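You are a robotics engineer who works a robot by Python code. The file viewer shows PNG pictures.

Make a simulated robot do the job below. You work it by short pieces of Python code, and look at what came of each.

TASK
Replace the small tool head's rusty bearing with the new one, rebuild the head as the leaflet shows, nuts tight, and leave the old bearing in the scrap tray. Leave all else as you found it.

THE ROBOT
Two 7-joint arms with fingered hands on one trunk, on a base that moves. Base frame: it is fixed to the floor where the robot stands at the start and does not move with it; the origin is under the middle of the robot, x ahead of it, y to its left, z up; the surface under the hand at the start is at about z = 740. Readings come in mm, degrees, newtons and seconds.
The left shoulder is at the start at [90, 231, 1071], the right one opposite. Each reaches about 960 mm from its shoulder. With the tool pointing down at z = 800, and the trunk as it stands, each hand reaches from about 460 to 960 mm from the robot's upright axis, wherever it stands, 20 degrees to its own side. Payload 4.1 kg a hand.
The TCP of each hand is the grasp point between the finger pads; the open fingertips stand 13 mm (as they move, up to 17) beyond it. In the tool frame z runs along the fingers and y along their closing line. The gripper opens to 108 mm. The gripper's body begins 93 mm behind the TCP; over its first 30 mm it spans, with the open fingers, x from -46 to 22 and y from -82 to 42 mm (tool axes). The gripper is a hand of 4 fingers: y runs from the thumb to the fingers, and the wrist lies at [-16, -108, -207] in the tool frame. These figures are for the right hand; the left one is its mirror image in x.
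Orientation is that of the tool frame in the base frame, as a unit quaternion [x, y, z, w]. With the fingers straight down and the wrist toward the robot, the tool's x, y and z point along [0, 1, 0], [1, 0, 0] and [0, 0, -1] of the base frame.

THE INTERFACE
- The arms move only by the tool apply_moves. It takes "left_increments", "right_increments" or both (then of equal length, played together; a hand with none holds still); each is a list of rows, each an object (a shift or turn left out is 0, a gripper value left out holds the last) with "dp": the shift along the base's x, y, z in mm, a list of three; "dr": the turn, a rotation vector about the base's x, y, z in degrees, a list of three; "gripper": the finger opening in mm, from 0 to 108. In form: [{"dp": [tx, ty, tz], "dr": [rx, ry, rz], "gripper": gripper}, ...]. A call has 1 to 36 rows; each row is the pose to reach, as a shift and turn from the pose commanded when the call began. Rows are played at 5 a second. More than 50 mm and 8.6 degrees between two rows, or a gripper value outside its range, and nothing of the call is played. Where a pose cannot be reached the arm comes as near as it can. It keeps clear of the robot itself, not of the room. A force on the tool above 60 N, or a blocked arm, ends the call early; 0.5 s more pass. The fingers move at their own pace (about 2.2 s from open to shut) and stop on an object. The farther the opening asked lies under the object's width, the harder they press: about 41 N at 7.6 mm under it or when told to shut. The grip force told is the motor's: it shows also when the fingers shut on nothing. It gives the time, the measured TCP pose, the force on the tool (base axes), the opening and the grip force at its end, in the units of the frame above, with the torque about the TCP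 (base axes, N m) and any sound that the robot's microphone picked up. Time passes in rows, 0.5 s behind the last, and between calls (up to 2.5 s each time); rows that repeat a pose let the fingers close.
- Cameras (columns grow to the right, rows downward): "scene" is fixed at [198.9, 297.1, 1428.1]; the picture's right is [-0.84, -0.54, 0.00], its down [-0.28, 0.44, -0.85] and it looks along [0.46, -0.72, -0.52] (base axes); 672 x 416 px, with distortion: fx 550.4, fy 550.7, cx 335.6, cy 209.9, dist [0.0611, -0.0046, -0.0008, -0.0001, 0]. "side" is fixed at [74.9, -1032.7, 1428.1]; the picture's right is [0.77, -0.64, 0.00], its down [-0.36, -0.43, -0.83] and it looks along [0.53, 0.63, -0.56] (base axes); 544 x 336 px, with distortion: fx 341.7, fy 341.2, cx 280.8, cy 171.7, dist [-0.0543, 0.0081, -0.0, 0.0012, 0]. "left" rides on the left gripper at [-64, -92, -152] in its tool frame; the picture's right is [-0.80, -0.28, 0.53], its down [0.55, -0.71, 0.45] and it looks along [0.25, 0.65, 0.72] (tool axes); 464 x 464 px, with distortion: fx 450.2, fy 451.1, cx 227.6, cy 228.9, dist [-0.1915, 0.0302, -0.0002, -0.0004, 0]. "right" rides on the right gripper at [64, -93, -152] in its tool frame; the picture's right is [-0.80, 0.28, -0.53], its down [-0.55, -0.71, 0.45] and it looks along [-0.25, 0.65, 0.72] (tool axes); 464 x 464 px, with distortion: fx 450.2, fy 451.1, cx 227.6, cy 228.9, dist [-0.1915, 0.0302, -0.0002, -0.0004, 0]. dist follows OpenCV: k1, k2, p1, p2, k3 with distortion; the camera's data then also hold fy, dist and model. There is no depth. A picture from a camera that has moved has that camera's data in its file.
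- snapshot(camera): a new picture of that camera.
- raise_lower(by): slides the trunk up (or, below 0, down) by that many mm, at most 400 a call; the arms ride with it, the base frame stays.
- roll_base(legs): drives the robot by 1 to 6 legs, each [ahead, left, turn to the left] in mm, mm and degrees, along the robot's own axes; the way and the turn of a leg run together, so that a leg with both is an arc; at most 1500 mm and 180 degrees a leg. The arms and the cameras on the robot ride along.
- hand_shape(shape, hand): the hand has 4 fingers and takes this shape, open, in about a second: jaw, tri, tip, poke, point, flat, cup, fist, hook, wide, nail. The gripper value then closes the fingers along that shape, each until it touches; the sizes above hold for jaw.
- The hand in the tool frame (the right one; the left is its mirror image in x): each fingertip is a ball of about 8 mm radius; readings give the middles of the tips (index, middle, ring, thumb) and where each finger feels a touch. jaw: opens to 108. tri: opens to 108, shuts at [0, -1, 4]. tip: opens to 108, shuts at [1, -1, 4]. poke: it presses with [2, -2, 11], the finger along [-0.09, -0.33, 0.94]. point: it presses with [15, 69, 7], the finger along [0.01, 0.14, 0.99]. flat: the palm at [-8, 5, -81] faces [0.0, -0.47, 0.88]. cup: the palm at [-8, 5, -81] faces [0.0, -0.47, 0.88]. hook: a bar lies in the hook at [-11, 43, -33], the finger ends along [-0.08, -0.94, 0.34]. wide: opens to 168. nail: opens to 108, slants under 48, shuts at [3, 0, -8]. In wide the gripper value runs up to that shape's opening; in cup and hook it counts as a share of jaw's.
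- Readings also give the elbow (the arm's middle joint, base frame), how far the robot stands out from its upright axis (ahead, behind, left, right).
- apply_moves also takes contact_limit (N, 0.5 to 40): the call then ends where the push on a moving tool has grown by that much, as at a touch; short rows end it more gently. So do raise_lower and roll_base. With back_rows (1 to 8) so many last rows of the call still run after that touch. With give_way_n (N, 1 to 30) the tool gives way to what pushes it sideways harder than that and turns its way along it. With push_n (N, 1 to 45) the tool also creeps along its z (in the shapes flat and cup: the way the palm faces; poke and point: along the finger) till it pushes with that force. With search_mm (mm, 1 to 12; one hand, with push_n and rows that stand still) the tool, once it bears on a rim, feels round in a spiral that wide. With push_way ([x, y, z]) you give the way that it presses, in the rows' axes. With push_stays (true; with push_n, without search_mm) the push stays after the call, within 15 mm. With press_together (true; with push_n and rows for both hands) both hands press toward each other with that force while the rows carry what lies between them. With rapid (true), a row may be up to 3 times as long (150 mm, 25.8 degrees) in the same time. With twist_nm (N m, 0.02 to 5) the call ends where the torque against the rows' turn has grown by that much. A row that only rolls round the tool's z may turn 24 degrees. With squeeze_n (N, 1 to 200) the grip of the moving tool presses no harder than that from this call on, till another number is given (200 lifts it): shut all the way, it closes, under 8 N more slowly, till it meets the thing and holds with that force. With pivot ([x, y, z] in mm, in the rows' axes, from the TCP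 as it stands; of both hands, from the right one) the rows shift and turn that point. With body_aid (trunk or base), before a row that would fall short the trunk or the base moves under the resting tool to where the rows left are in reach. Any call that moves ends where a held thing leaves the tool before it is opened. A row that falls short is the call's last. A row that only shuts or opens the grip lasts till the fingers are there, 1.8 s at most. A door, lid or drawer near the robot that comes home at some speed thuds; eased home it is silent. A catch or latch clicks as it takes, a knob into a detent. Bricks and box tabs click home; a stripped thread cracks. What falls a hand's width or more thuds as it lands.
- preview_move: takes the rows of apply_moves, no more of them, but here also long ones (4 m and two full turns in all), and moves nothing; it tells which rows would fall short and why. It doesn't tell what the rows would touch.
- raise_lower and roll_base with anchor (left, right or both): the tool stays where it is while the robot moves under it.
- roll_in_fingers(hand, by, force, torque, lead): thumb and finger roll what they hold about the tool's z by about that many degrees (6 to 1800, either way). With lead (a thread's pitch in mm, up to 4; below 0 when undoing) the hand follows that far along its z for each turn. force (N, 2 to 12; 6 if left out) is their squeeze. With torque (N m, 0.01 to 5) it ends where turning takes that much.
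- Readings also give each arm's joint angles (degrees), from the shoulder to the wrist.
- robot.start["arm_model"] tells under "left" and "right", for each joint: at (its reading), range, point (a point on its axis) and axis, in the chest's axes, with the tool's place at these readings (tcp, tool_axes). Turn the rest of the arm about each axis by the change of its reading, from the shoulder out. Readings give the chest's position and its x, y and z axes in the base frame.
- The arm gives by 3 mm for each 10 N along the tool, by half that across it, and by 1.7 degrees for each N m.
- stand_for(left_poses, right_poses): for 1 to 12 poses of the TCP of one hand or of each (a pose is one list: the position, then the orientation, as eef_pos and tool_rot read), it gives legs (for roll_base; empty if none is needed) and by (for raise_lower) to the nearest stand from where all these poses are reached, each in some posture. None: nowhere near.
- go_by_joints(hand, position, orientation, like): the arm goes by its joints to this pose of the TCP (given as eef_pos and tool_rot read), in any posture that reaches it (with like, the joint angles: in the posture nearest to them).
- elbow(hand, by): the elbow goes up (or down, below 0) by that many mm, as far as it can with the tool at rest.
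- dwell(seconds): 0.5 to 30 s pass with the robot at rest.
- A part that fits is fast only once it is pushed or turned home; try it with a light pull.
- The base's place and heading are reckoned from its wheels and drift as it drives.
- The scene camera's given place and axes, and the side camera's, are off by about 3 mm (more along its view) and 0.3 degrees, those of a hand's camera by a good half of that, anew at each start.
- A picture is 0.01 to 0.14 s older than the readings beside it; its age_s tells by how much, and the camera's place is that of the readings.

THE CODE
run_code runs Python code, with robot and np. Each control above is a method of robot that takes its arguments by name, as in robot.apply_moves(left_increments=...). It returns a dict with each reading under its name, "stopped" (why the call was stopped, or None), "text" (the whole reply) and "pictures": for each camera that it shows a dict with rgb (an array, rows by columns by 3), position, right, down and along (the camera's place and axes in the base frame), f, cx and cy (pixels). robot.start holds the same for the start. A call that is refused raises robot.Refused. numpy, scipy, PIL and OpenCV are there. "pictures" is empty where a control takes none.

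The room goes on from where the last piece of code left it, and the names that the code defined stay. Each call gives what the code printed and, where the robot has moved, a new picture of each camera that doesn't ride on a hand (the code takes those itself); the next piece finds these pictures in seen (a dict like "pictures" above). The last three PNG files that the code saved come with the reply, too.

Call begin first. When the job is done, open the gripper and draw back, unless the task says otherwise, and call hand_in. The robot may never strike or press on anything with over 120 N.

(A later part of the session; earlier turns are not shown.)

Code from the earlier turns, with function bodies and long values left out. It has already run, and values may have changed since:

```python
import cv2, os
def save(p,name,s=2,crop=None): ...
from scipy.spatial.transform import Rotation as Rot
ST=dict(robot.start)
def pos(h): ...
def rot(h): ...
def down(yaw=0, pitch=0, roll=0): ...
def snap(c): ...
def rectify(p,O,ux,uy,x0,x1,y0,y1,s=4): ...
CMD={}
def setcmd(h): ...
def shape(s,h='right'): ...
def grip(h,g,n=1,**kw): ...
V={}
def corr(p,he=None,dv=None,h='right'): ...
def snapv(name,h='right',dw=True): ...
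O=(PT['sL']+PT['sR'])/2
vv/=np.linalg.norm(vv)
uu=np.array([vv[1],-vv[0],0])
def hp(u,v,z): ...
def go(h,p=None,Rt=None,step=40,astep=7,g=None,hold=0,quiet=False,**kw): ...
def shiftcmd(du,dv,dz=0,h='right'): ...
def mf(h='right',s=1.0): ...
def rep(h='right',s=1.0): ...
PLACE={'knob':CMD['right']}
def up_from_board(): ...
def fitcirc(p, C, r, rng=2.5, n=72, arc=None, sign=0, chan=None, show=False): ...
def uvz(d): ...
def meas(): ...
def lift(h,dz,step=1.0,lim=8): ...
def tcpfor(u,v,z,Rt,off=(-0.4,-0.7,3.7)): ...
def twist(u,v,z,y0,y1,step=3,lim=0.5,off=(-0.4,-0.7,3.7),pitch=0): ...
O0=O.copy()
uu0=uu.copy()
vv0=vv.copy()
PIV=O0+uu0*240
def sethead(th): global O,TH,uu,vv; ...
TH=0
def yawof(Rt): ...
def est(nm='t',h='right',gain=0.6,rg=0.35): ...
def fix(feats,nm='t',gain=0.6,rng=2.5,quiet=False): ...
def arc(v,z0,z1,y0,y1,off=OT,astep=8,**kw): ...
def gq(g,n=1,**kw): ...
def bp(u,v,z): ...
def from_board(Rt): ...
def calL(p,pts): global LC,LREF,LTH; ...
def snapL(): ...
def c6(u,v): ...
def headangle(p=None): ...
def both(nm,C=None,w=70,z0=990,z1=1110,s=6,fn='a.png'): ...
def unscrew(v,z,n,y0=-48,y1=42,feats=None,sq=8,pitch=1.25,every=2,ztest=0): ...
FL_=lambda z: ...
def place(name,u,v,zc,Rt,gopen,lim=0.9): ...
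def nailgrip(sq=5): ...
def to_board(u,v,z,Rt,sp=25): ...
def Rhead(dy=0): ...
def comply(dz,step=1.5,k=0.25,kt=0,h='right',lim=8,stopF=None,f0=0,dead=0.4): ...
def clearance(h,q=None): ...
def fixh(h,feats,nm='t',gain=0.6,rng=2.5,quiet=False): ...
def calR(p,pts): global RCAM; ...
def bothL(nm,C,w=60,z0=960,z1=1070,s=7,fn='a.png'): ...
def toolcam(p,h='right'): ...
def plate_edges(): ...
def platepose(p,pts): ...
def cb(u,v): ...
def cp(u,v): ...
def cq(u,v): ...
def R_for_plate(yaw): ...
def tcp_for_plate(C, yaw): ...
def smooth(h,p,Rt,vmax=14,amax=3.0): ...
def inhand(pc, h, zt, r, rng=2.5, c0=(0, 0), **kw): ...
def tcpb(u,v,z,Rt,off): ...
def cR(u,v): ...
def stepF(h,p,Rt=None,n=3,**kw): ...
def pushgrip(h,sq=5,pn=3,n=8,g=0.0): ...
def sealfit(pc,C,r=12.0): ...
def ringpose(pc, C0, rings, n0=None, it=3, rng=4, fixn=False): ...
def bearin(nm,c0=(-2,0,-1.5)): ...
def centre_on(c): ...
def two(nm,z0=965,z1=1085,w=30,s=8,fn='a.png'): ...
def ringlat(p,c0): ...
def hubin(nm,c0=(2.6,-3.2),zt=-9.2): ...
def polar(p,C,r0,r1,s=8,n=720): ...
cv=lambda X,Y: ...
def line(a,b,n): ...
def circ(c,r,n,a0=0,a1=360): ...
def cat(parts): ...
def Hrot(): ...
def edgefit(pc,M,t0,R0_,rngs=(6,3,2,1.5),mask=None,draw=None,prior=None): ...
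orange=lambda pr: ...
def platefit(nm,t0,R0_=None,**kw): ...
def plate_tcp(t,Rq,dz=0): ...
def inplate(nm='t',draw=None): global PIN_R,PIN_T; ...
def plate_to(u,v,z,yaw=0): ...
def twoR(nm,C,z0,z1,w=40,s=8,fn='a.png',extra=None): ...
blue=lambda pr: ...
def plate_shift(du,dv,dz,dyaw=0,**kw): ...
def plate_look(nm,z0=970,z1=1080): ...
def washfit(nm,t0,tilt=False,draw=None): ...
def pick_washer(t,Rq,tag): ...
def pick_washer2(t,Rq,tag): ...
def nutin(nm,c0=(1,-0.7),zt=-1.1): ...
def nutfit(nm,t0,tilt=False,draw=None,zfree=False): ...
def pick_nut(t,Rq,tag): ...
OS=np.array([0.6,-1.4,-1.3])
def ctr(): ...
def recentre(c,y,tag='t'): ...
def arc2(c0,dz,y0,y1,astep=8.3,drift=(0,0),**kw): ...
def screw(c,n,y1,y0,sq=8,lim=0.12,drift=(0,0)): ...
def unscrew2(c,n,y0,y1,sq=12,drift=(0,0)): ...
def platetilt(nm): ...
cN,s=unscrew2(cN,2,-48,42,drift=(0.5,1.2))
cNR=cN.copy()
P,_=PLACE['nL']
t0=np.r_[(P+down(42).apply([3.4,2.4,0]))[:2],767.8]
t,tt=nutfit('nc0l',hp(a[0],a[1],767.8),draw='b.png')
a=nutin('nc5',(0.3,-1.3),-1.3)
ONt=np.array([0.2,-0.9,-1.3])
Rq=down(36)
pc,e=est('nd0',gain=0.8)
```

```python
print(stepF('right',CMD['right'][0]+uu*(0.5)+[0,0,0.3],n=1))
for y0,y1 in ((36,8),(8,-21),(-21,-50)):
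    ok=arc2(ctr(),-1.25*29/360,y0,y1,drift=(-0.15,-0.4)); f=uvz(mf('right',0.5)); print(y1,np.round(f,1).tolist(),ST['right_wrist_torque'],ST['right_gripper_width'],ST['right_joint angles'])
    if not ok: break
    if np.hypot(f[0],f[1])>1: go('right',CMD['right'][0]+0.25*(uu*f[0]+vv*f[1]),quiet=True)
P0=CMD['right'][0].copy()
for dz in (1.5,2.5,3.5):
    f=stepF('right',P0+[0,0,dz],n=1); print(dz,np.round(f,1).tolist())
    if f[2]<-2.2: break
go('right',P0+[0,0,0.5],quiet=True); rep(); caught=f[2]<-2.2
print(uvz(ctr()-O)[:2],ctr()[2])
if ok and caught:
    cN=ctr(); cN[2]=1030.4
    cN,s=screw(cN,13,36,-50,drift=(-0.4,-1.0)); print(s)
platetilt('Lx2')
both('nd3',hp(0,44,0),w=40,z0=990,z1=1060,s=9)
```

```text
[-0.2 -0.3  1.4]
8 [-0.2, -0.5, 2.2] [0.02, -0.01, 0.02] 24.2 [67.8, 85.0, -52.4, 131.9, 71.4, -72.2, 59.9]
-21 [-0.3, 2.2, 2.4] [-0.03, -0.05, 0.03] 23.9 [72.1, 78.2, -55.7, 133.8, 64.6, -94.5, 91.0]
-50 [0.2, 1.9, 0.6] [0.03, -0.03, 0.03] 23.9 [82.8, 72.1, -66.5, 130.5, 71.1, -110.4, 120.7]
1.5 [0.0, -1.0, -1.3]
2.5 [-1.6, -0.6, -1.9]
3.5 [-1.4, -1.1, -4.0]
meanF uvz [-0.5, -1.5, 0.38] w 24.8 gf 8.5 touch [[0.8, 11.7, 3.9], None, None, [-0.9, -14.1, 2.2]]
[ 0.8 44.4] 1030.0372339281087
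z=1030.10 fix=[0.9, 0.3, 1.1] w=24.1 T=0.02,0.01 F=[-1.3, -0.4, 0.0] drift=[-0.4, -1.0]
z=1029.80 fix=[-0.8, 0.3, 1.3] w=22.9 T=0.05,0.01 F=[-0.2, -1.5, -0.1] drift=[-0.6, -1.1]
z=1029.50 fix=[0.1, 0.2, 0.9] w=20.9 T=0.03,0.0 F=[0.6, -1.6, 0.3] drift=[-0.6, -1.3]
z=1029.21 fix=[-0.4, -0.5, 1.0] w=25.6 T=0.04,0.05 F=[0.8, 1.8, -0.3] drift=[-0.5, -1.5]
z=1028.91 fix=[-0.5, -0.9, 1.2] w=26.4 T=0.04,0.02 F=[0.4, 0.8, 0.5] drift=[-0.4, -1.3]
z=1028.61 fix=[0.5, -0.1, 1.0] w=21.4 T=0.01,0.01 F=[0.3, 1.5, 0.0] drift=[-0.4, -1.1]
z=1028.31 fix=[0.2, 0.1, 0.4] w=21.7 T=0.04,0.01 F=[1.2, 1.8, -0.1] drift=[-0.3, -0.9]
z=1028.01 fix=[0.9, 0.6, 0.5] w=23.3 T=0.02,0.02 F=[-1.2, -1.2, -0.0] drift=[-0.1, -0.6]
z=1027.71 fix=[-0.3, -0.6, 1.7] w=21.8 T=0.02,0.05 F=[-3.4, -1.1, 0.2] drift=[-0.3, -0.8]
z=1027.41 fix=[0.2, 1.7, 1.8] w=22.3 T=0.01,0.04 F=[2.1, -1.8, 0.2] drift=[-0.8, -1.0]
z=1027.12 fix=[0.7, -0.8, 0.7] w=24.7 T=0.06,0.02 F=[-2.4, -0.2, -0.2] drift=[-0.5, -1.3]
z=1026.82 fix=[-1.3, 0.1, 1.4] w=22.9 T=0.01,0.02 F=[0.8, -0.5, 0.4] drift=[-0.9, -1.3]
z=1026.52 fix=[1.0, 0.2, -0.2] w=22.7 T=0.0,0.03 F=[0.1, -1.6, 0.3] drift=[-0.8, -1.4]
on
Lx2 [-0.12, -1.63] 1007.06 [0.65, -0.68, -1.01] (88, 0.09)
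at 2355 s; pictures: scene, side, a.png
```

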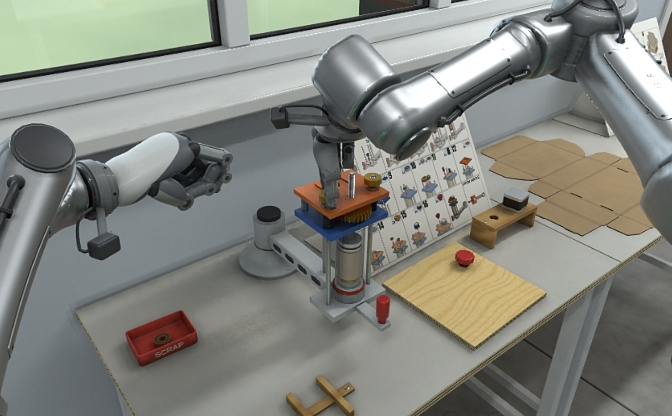

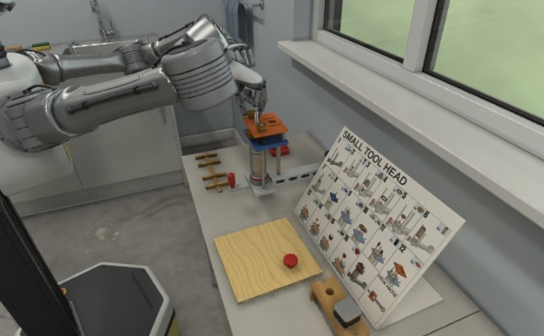

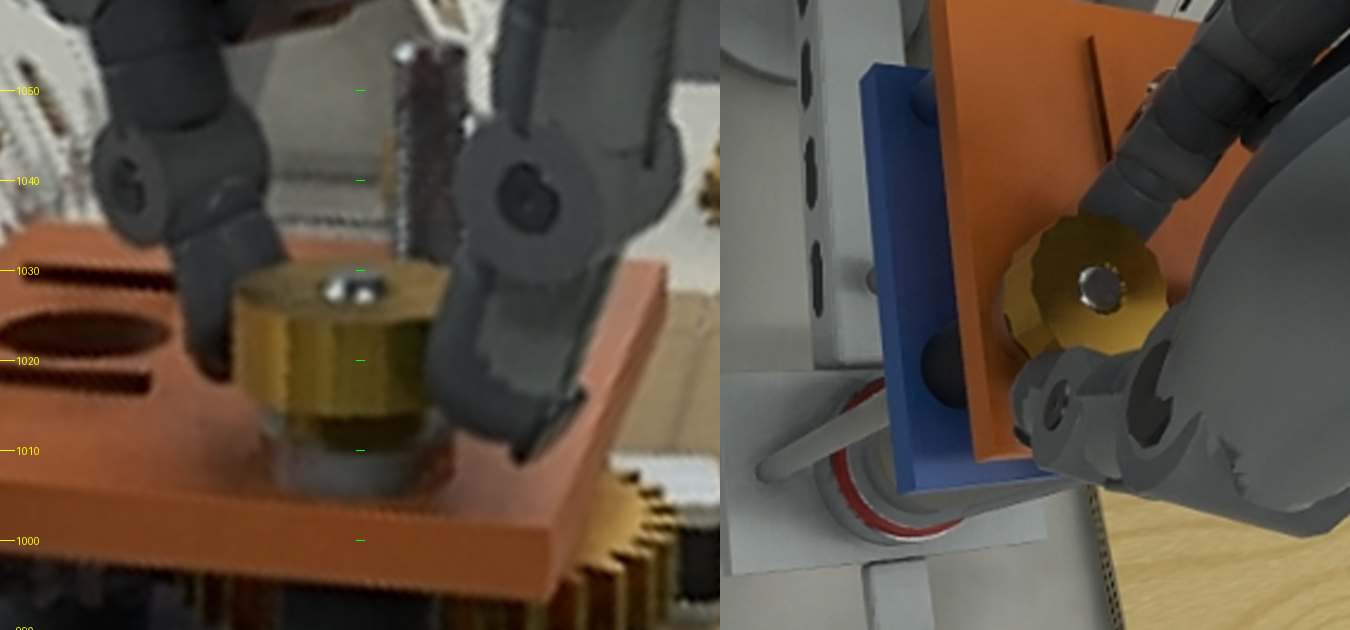

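```python
def knurl(pc,c,N=None):
    a=fitcirc(pc,c,13.55,2.0); C=hp(a[0],a[1],c[2]); im=cv2.GaussianBlur(polar(pc,C,11.8,15.3,20,720).astype('f4'),(0,0),2)
    g=np.linalg.norm(np.gradient(im,axis=0),axis=2); r=11.8+g.argmax(0)/20; w=g.max(0); ok=(np.abs(r-13.55)<0.9)&(w>np.percentile(w,35))
    th=np.radians(np.arange(720)/2); best=[]
    for n in ([N] if N else range(10,20)):
        A=np.c_[np.ones(720),np.cos(th),np.sin(th),np.cos(2*th),np.sin(2*th),np.cos(n*th),np.sin(n*th)][ok]; x=np.linalg.lstsq(A,r[ok],rcond=None)[0]
        best.append((round(np.hypot(x[5],x[6]),3),n,round(np.degrees(np.arctan2(x[6],x[5]))/n,1)))
    return max(best)
print(knurl(corr(V['nd3']),ctr()),knurl(corr(V['nb6r']),hp(1,-42.9,1025)),knurl(corr(V['na0']),hp(-80,-289.8,767.8)))
def Tz(n=3):
    o=[ST['right_wrist_torque'][2]]; fs=[]
    for i in range(n): fs.append(uvz(mf('right',0.5))); o.append(ST['right_wrist_torque'][2])
    return round(float(np.mean(o)),3),np.mean(fs,0)
def tighten(c,y1,y0,sq,step=15,Tmax=0.2,N=14,drift=(-0.5,-1.2)):
    gq(40,1); arc2(c,0,yawof(CMD['right'][1]),y1); d=recentre(c,y1)
    gq(0,2,squeeze_n=sq)
    if ST['right_gripper_force']<0.8*sq: gq(0,2)
    T,f=Tz(2); snapv('t'); k0=knurl(corr(V['t']),ctr(),N)[2]; log=[f"grip gf={ST['right_gripper_force']} T={T} F={np.round(f,1).tolist()}"]
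    ys=np.linspace(y1,y0,int(round((y1-y0)/step))+1); rot_=0; kp=k0
    for a,b in zip(ys[:-1],ys[1:]):
        cc=ctr()+(0.2*(uu*f[0]+vv*f[1]) if np.hypot(f[0],f[1])>0.8 else 0)
        ok=arc2(cc,-1.25*(a-b)/360,a,b,drift=np.array(drift)*(a-b)/88); T,f=Tz(2); snapv('t'); kk=knurl(corr(V['t']),ctr(),N)
        per=360/N; dk=(kp-kk[2]-(a-b)*0.6+per/2)%per-per/2+(a-b)*0.6; rot_+=dk; kp=kk[2]
        log.append(f"y{b:.0f}: T={T} nut+{dk:.0f}({kk[0]:.2f}) F={np.round(f,1).tolist()}")
        if not ok or T>Tmax: break
    print('\n'.join(log)); print('nut turned',round(rot_),'hand',round(y1-b)); return c+[0,0,-1.25*rot_/360],T
```

```text
(np.float64(0.203), 16, np.float64(2.3)) (np.float64(0.212), 16, np.float64(-2.8)) (np.float64(0.243), 16, np.float64(2.4))
at 2355 s; pictures: none, as the robot has not moved
```

```python
cN,s=screw(cN,2,36,-50,drift=(-0.6,-1.2)); print(s); platetilt('Lx3')
cN,T=tighten(cN,36,-50,14,step=12,Tmax=0.13,N=16); platetilt('Lx4')
both('nd4',hp(0,44,0),w=40,z0=990,z1=1060,s=9)
```

```text
z=1026.22 fix=[-0.3, 0.1, 1.3] w=22.7 T=0.04,0.04 F=[-1.1, -1.6, 0.4] drift=[-0.6, -1.2]
z=1025.92 fix=[-0.3, -0.8, 1.7] w=21.9 T=0.1,0.01 F=[0.4, 0.2, -0.0] drift=[-0.8, -1.4]
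on
Lx3 [-0.0, -1.77] 1006.82 [0.32, -0.78, -1.21] (80, 0.09)
grip gf=14.1 T=-0.003 F=[2.4, -1.0, -0.2]
y24: T=0.043 nut+9(0.21) F=[2.3, -3.1, -0.0]
y11: T=0.073 nut+11(0.21) F=[0.4, -1.6, 0.1]
y-1: T=0.063 nut+12(0.16) F=[-0.2, -2.7, -0.1]
y-13: T=0.063 nut+12(0.18) F=[0.4, -1.7, 0.1]
y-25: T=0.067 nut+7(0.08) F=[-0.8, -2.3, 0.1]
y-38: T=0.087 nut+-0(0.11) F=[-2.4, -1.7, 0.2]
y-50: T=0.08 nut+17(0.35) F=[-3.5, -0.9, -0.3]
nut turned 68 hand 86
Lx4 [-0.01, -0.72] 1006.8 [0.12, -0.81, -1.45] (80, 0.1)
at 2401 s; pictures: scene, side, a.png
```

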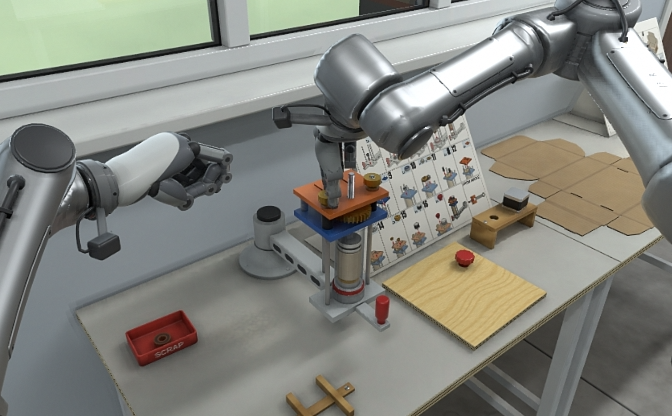

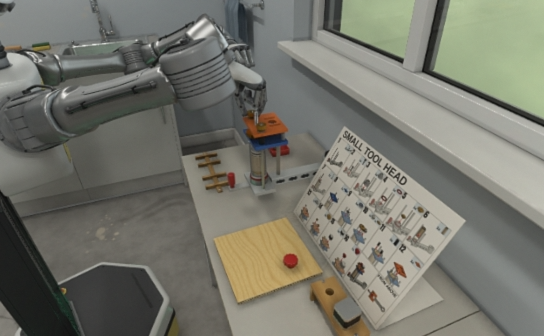

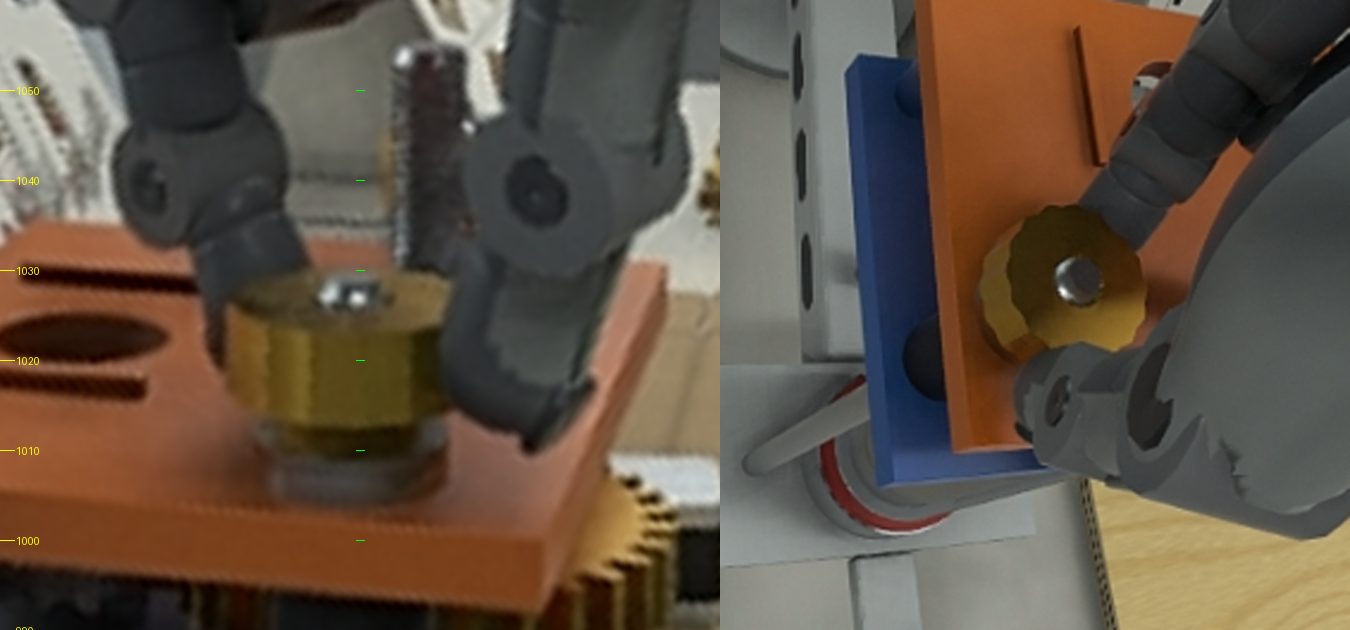

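```python
def tighten(c,y1,y0,sq,step=11,Tmax=0.2,N=16,drift=(-0.3,-0.9)):
    gq(40,1); arc2(c,0,yawof(CMD['right'][1]),y1); d=recentre(c,y1)
    if np.hypot(d[0],d[1])>0.8: d=recentre(c,y1)
    gq(0,2,squeeze_n=sq)
    if ST['right_gripper_force']<0.8*sq: gq(0,2)
    T,f=Tz(1); snapv('t'); k0=knurl(corr(V['t']),ctr(),N)[2]; log=[f"grip gf={ST['right_gripper_force']} T={T} F={np.round(f,1).tolist()}"]
    ys=np.linspace(y1,y0,int(round((y1-y0)/step))+1); rot_=0; kp=k0
    for a,b in zip(ys[:-1],ys[1:]):
        ok=arc2(ctr(),-1.25*(a-b)/360,a,b,drift=np.array(drift)*(a-b)/88); T,f=Tz(2); snapv('t'); pc=corr(V['t'])
        ih=inhand(pc,'right',-1.3,13.55,3.5,(0.8,-1.2)); kk=knurl(pc,pc['tp']+pc['tr'].apply(ih[:3]),N)
        per=360/N; dk=(kp-kk[2]-(a-b)*0.5+per/2)%per-per/2+(a-b)*0.5; rot_+=dk; kp=kk[2]
        log.append(f"y{b:.0f}: T={T} nut+{dk:.0f}({kk[0]:.2f}) in={np.round(ih[:2],1).tolist()} F={np.round(f,1).tolist()} gf={ST['right_gripper_force']}")
        if not ok or T>Tmax or np.hypot(f[0],f[1])>5: break
    print('\n'.join(log)); print('nut turned',round(rot_),'hand',round(y1-b)); return c+[0,0,-1.25*rot_/360],T
for i in range(2):
    cN,T=tighten(cN,30,-25,22,Tmax=0.14)
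    if T>0.14: break
platetilt('Lx5')
both('nd5',hp(0,44,0),w=40,z0=990,z1=1060,s=9)
```

```text
grip gf=22.1 T=0.015 F=[4.9, -4.1, -0.2]
y19: T=0.073 nut+7(0.17) in=[3.8, 0.1] F=[4.5, -4.7, 0.1] gf=22.2
nut turned 7 hand 11
grip gf=22.4 T=0.075 F=[0.0, -1.1, -0.4]
y19: T=0.097 nut+11(0.19) in=[0.2, -1.4] F=[0.2, -1.9, -0.3] gf=22.4
y8: T=0.097 nut+12(0.26) in=[0.1, -1.1] F=[0.9, -2.7, -0.3] gf=21.8
y-3: T=0.063 nut+9(0.23) in=[0.9, -0.4] F=[3.3, -2.1, 0.3] gf=22.5
y-14: T=0.113 nut+13(0.26) in=[-0.0, -0.5] F=[2.8, -1.7, -0.1] gf=21.6
y-25: T=0.11 nut+10(0.24) in=[-0.1, -0.5] F=[1.4, -1.8, 0.5] gf=21.9
nut turned 55 hand 55
Lx5 [-1.1, 0.43] 1007.99 [-0.73, -0.57, -2.21] (83, 0.11)
at 2432 s; pictures: scene, side, a.png
```

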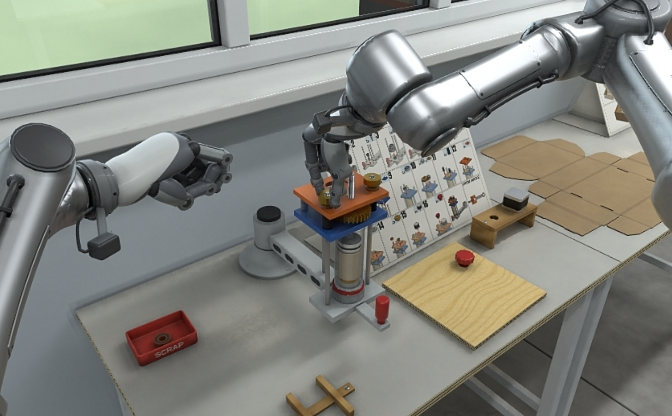

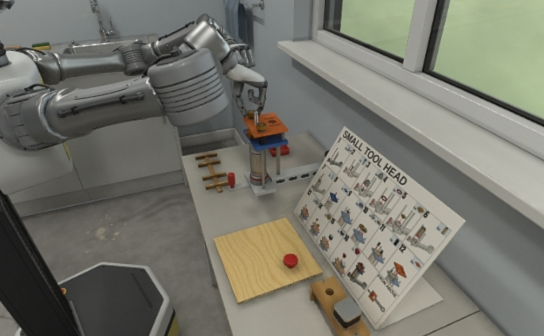

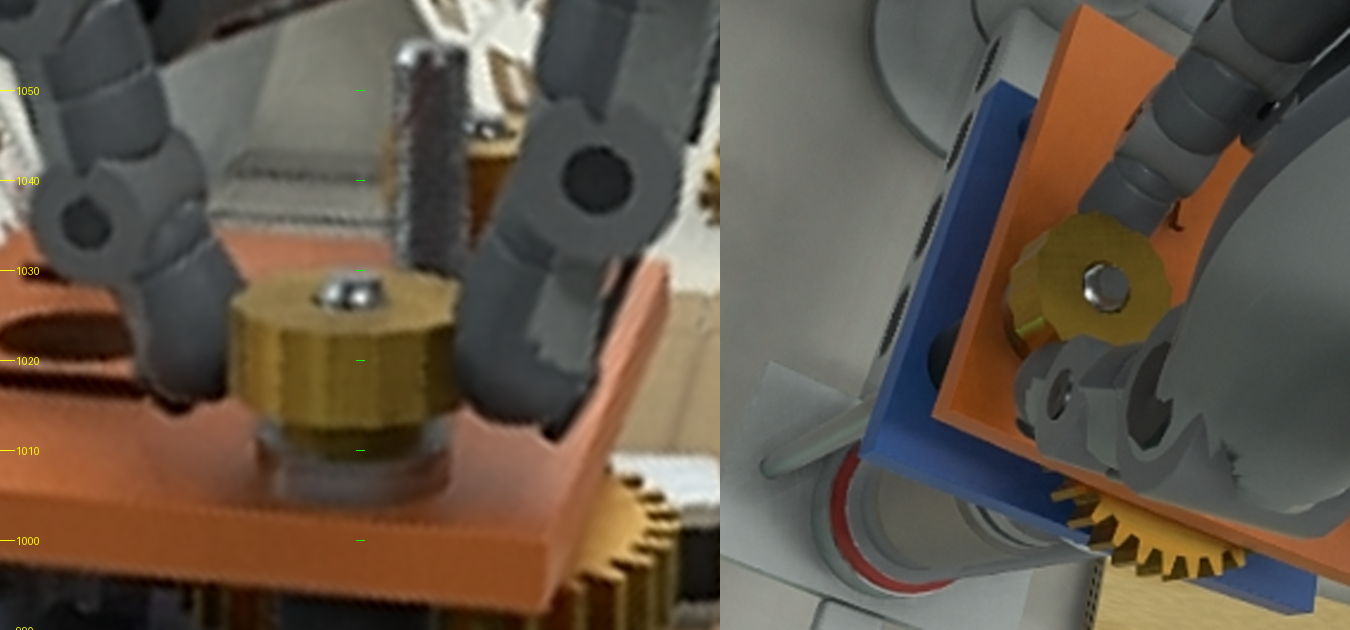

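```python
def recentre(c,y,tag='t'):
    pc,e=est(tag,gain=0.0,rg=0.25); pc=corr(V[tag])
    a=fitcirc(pc,c,13.55,4.0); a=fitcirc(pc,hp(a[0],a[1],c[2]),13.55,2.0); a=fitcirc(pc,hp(a[0],a[1],c[2]),13.55,1.2); d=hp(a[0],a[1],c[2])-c
    if a[3]<0.5 or abs(a[2]-13.55)>0.6 or np.linalg.norm(d)>5: print('poor fit',a,d); d*=0
    shiftcmd(-(d@uu),-(d@vv)); go('right',c-down(y).apply(OS),down(y),quiet=True); return np.round([d@uu,d@vv,e[2]],1).tolist()
def hop(c,y=20):
    gq(40,1); P=CMD['right'][0].copy(); P[2]=1072
    go('right',P,step=9,contact_limit=2,quiet=True)
    smooth('right',np.r_[(c-down(y).apply(OS))[:2],1072],down(y),vmax=22,amax=7)
    go('right',c-down(y).apply(OS)+[0,0,14],down(y),step=10,quiet=True,hold=1)
    pc,e=est(gain=0.6); a=fitcirc(pc,c,13.55,4.0); a=fitcirc(pc,hp(a[0],a[1],c[2]),13.55,1.5); print('hop',np.round(a,2).tolist(),e)
    assert a[3]>0.5
    d=hp(a[0],a[1],c[2])-c; shiftcmd(-(d@uu),-(d@vv))
    go('right',c-down(y).apply(OS),down(y),step=4,quiet=True,contact_limit=2)
cNL=cN.copy(); cNL[2]=1025.8; cNR[2]=1026.0
hop(cNR,30)
for i in range(3):
    cNR,T=tighten(cNR,35,-31,22,Tmax=0.14)
    if T>0.115: break
platetilt('Lx6')
both('nd6',hp(0,0,0),w=60,z0=980,z1=1060,s=8)
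```

```text
hop [0.4, -42.59, 13.59, 0.94] [-0.3  3.3  2.2]
grip gf=22.2 T=0.035 F=[3.1, -2.4, -0.1]
y24: T=0.05 nut+5(0.27) in=[0.8, -1.7] F=[-2.0, -1.0, -0.0] gf=22.5
y13: T=0.017 nut+8(0.18) in=[1.3, -1.6] F=[0.4, -2.9, -0.1] gf=22.2
y2: T=0.097 nut+12(0.20) in=[0.5, -1.9] F=[-0.1, -0.7, 0.1] gf=22.8
y-9: T=0.077 nut+10(0.24) in=[0.2, -1.7] F=[-0.1, -1.7, -0.2] gf=21.4
y-20: T=0.023 nut+8(0.14) in=[0.9, -1.5] F=[-0.5, -4.1, -0.2] gf=22.0
y-31: T=0.107 nut+7(0.15) in=[0.5, -1.5] F=[-2.0, -3.7, 0.1] gf=22.2
nut turned 49 hand 66
grip gf=22.0 T=0.03 F=[1.3, -1.9, 0.3]
y24: T=0.097 nut+2(0.19) in=[3.4, -0.7] F=[2.4, -4.2, 0.3] gf=22.1
y13: T=0.103 nut+11(0.15) in=[2.6, -1.8] F=[2.4, -3.5, 0.2] gf=21.8
y2: T=0.113 nut+10(0.07) in=[3.2, -2.7] F=[0.6, -3.0, -0.0] gf=22.4
y-9: T=0.117 nut+9(0.19) in=[5.2, -0.9] F=[1.1, -3.5, 0.1] gf=21.9
y-20: T=0.123 nut+11(0.22) in=[5.2, -1.8] F=[-2.7, -3.0, -0.1] gf=22.3
y-31: T=0.17 nut+16(0.17) in=[-0.4, 0.9] F=[-2.9, -3.1, 0.4] gf=22.1
nut turned 58 hand 66
Lx6 [-0.99, 6.47] 1008.37 [-1.07, -0.33, -3.96] (88, 0.11)
at 2485 s; pictures: scene, side, a.png
```

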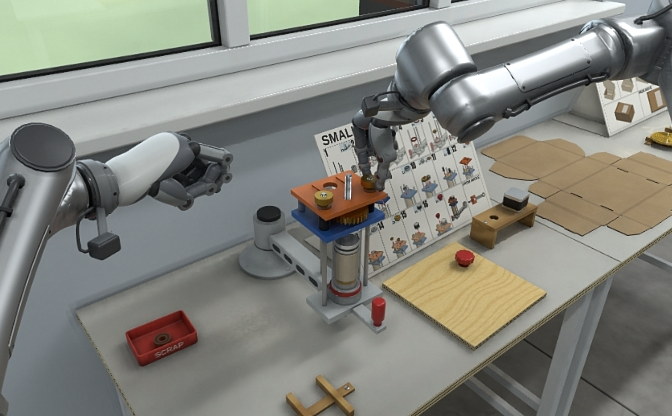

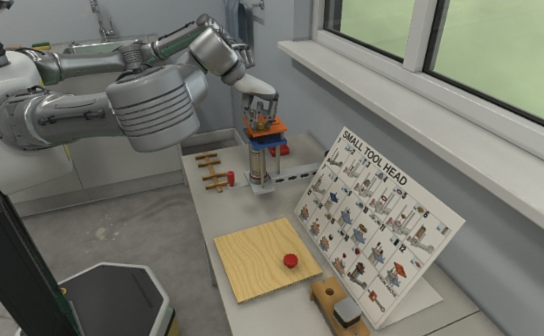

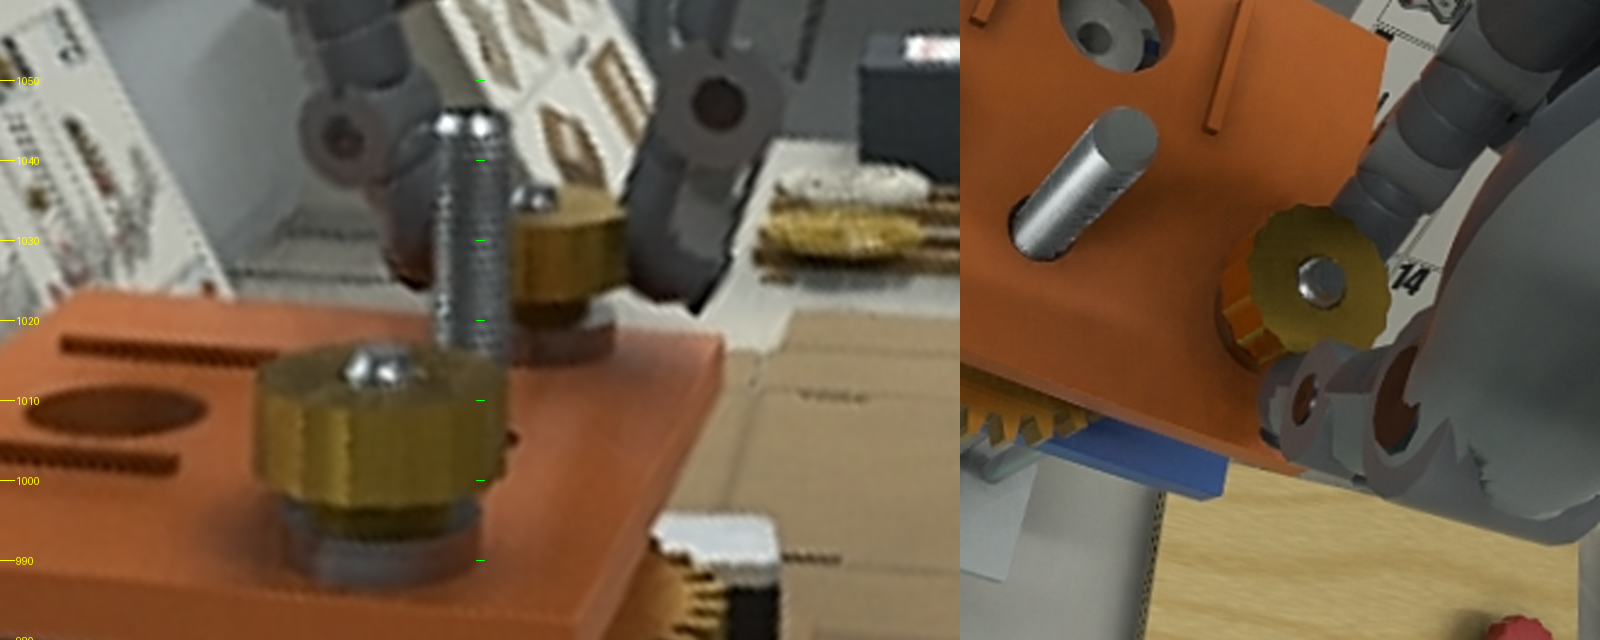

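```python
S0=robot.start['pictures']['scene']
def swing(p=None,show=None):
    p=snap('scene') if p is None else p
    def patch(cam,th):
        Rz=Rot.from_euler('z',th,degrees=True); o=PIV+Rz.apply(O0-PIV); u_=Rz.apply(uu0); v_=Rz.apply(vv0)
        c=o+u_*(-85); c[2]=835; d=c-np.array(S0['position']); d[2]=0; d/=np.linalg.norm(d); rx=np.array([d[1],-d[0],0])
        im=rectify(cam,c,rx,np.array([0,0,-1.]),-20,20,-35,35,3).astype('f4'); b=im[...,0]-im[...,1]; return (b-b.mean())/b.std(),im
    a,ia=patch(S0,0); ths=np.arange(-4,4,0.02); sc=[np.mean((patch(p,t)[0]-a)**2) for t in ths]; i=int(np.argmin(sc))
    if show: save(np.hstack([ia,patch(p,0)[1],patch(p,ths[i])[1]]).astype('u1'),show,3)
    return round(float(ths[i]),2),round(float(sc[i]),3)
print(swing(show='a.png'),TH,PIV,uvz(PIV-O0))
print(uvz(pos('right')+rot('right').apply(OS)-O),uvz(ctr()-O))
```

```text
(-1.8, 0.004) 0.18 [ 798.1 -411.1 1029.7] [240.   -0.8   0. ]
[ -0.7 -42.4  -4.5] [ -0.2 -44.5  -4.1]
at 2485 s; pictures: a.png
```

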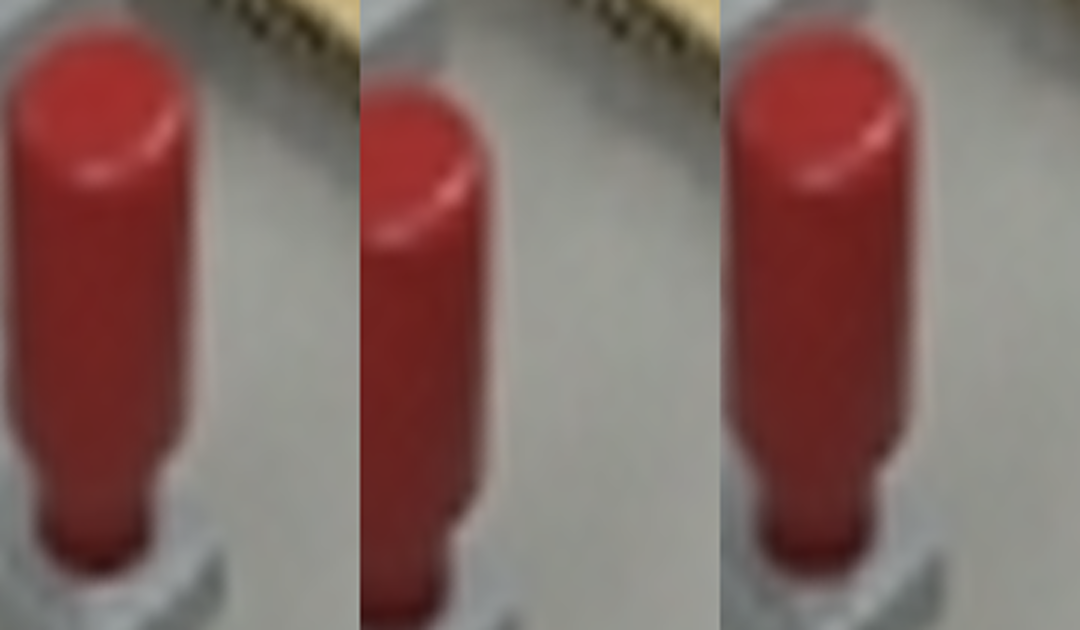

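```python
gq(40,1); P=CMD['right'][0].copy(); P[2]=1072
go('right',P,step=9,contact_limit=2,quiet=True,hold=1)
th,sc=swing(); sethead(th); print(th)
setcmd('right'); CMD['right']=(CMD['right'][0],down(yawof(rot('right'))))
shape('tri'); grip('right',46,2)
OS=np.array([0.0,-0.5,-1.3])
cNR=hp(0,-44,1025.8); cNL=hp(0,44,1025.8)
y=25; smooth('right',np.r_[(cNR-down(y).apply(OS))[:2],1060],down(y),vmax=22,amax=6)
pc,e=est('ne0',gain=0.8); tP,RPl=platefit('ne0',hp(0,0,1007)); print(e)
for v in(-44,44): print(np.round(fitcirc(pc,hp(0,v,1026),13.55,3.0),2).tolist())
save(pc,'a.png',1.8)
```

```text
-1.8
tri 101.4 [[9.3, 60.4, 3.7], [-10.2, 56.5, 4.7], [-26.6, -7.7, -60.4], [-6.7, -61.7, 2.4]] None
grip->46: w=45.3 gf=0.0 F=[-0.4, -0.6, 0.1] tips=[[9.1, 29.7, 3.6], [-8.6, 30.3, 3.9], [-27.1, -7.9, -59.2], [-3.5, -31.4, 2.8]] {}
ne0 shaft hole uvz [0.17, 0.2, 1006.74] rot uvz [0.45, -0.56, -0.1] in tool [30.91, 29.34, 53.47] (119, 0.1)
[1.8 1.1 0.4]
[1.09, -43.29, 13.75, 0.71]
[0.66, 45.78, 13.91, 0.76]
at 2496 s; pictures: scene, side, a.png
```

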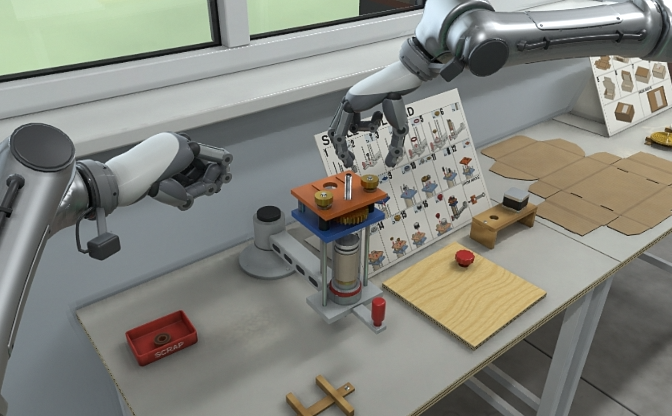

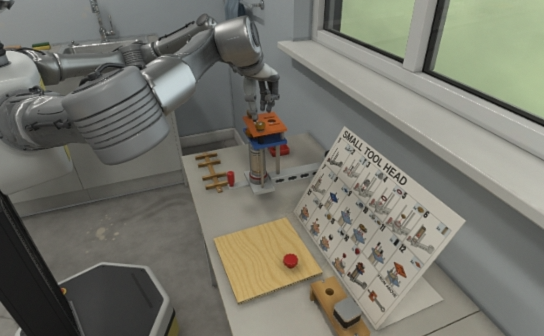

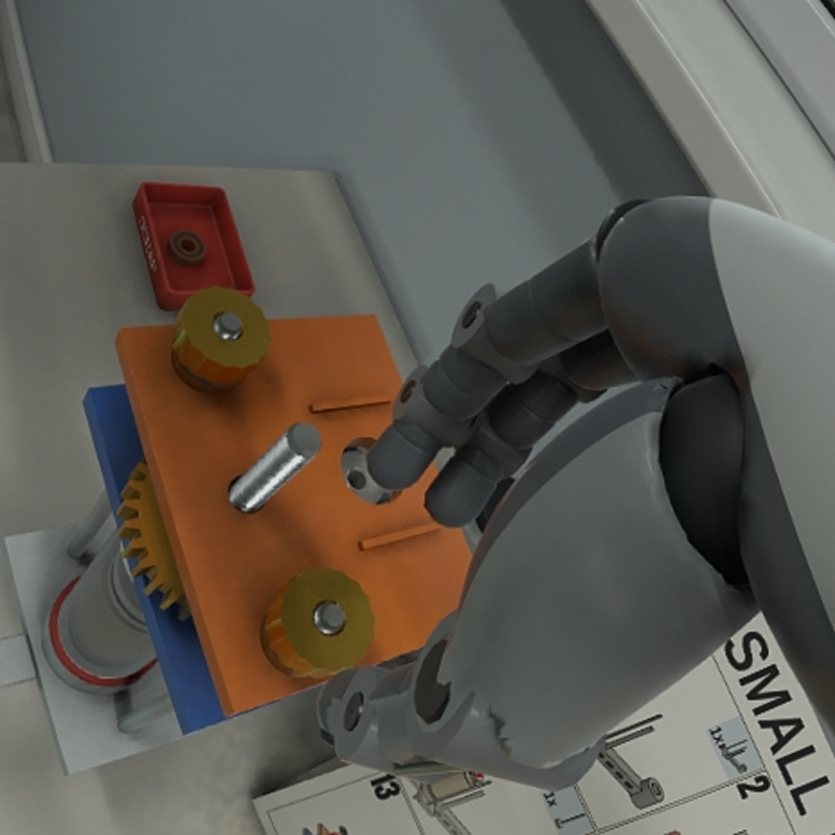

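```python
cNR=hp(0,-44,1026.6); cNL=hp(0,44,1026.6)
def tighten(c,y1,y0,sq,step=8,Tmax=0.2,N=16,drift=(-0.3,-0.9),gopen=42):
    gq(gopen,1); arc2(c,0,yawof(CMD['right'][1]),y1) if abs(yawof(CMD['right'][1])-y1)>1 else None; d=recentre(c,y1)
    if np.hypot(d[0],d[1])>0.8: d=recentre(c,y1)
    gq(0,2,squeeze_n=sq)
    if ST['right_gripper_force']<0.8*sq: gq(0,2)
    T,f=Tz(1); snapv('t'); k0=knurl(corr(V['t']),ctr(),N)[2]; log=[f"fix {d} grip gf={ST['right_gripper_force']} T={T} F={np.round(f,1).tolist()} touch={ST['right_touch']}"]
    ys=np.linspace(y1,y0,int(round((y1-y0)/step))+1); rot_=0; kp=k0
    for a,b in zip(ys[:-1],ys[1:]):
        cc=ctr()+(0.15*(uu*f[0]+vv*f[1]) if np.hypot(f[0],f[1])>1.2 else 0)
        ok=arc2(cc,-1.25*(a-b)/360,a,b,drift=np.array(drift)*(a-b)/88); T,f=Tz(2); snapv('t'); pc=corr(V['t'])
        ih=inhand(pc,'right',-1.3,13.55,3.5,(0.3,-0.8)); kk=knurl(pc,pc['tp']+pc['tr'].apply(ih[:3]),N)
        per=360/N; dk=(kp-kk[2]-(a-b)*0.5+per/2)%per-per/2+(a-b)*0.5; rot_+=dk; kp=kk[2]
        log.append(f"y{b:.0f}: T={T} nut+{dk:.0f}({kk[0]:.2f}) in={np.round(ih[:2],1).tolist()} F={np.round(f,1).tolist()} gf={ST['right_gripper_force']}")
        if not ok or T>Tmax or np.hypot(f[0],f[1])>6: break
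    print('\n'.join(log)); print('nut turned',round(rot_),'hand',round(y1-b),'swing',swing()); return c+[0,0,-1.25*rot_/360],T
hop(cNR,20)
cNR,T=tighten(cNR,20,-36,22,Tmax=0.2)
both('ne1',hp(0,0,0),w=60,z0=980,z1=1060,s=8)
```

```text
hop [0.63, -43.59, 13.7, 0.76] [-1.4  1.4  0.5]
fix [-0.5, -0.6, -0.9] grip gf=21.9 T=0.08 F=[0.1, -2.1, 0.0] touch=[[7.4, 10.0, 3.9], [-7.9, 8.7, 4.0], None, [0.6, -15.5, 3.5]]
y12: T=0.12 nut+5(0.18) in=[-0.4, -0.6] F=[0.9, -2.5, -0.1] gf=22.5
y4: T=0.143 nut+7(0.16) in=[-0.3, -0.7] F=[0.7, -1.0, 0.4] gf=21.7
y-4: T=0.167 nut+7(0.17) in=[-0.3, -0.8] F=[-0.8, -1.6, 0.1] gf=22.2
y-12: T=0.17 nut+7(0.18) in=[-0.2, -0.8] F=[0.6, -2.5, -0.1] gf=22.2
y-20: T=0.193 nut+8(0.25) in=[0.1, -0.7] F=[-1.8, -0.6, -0.0] gf=22.3
y-28: T=0.2 nut+6(0.17) in=[-0.4, -0.6] F=[0.4, -2.0, -0.2] gf=21.8
y-36: T=0.067 nut+-2(0.24) in=[0.3, 0.0] F=[-0.2, -0.8, -0.3] gf=21.9
nut turned 38 hand 56 swing (-1.58, 0.005)
at 2525 s; pictures: scene, side, a.png
```

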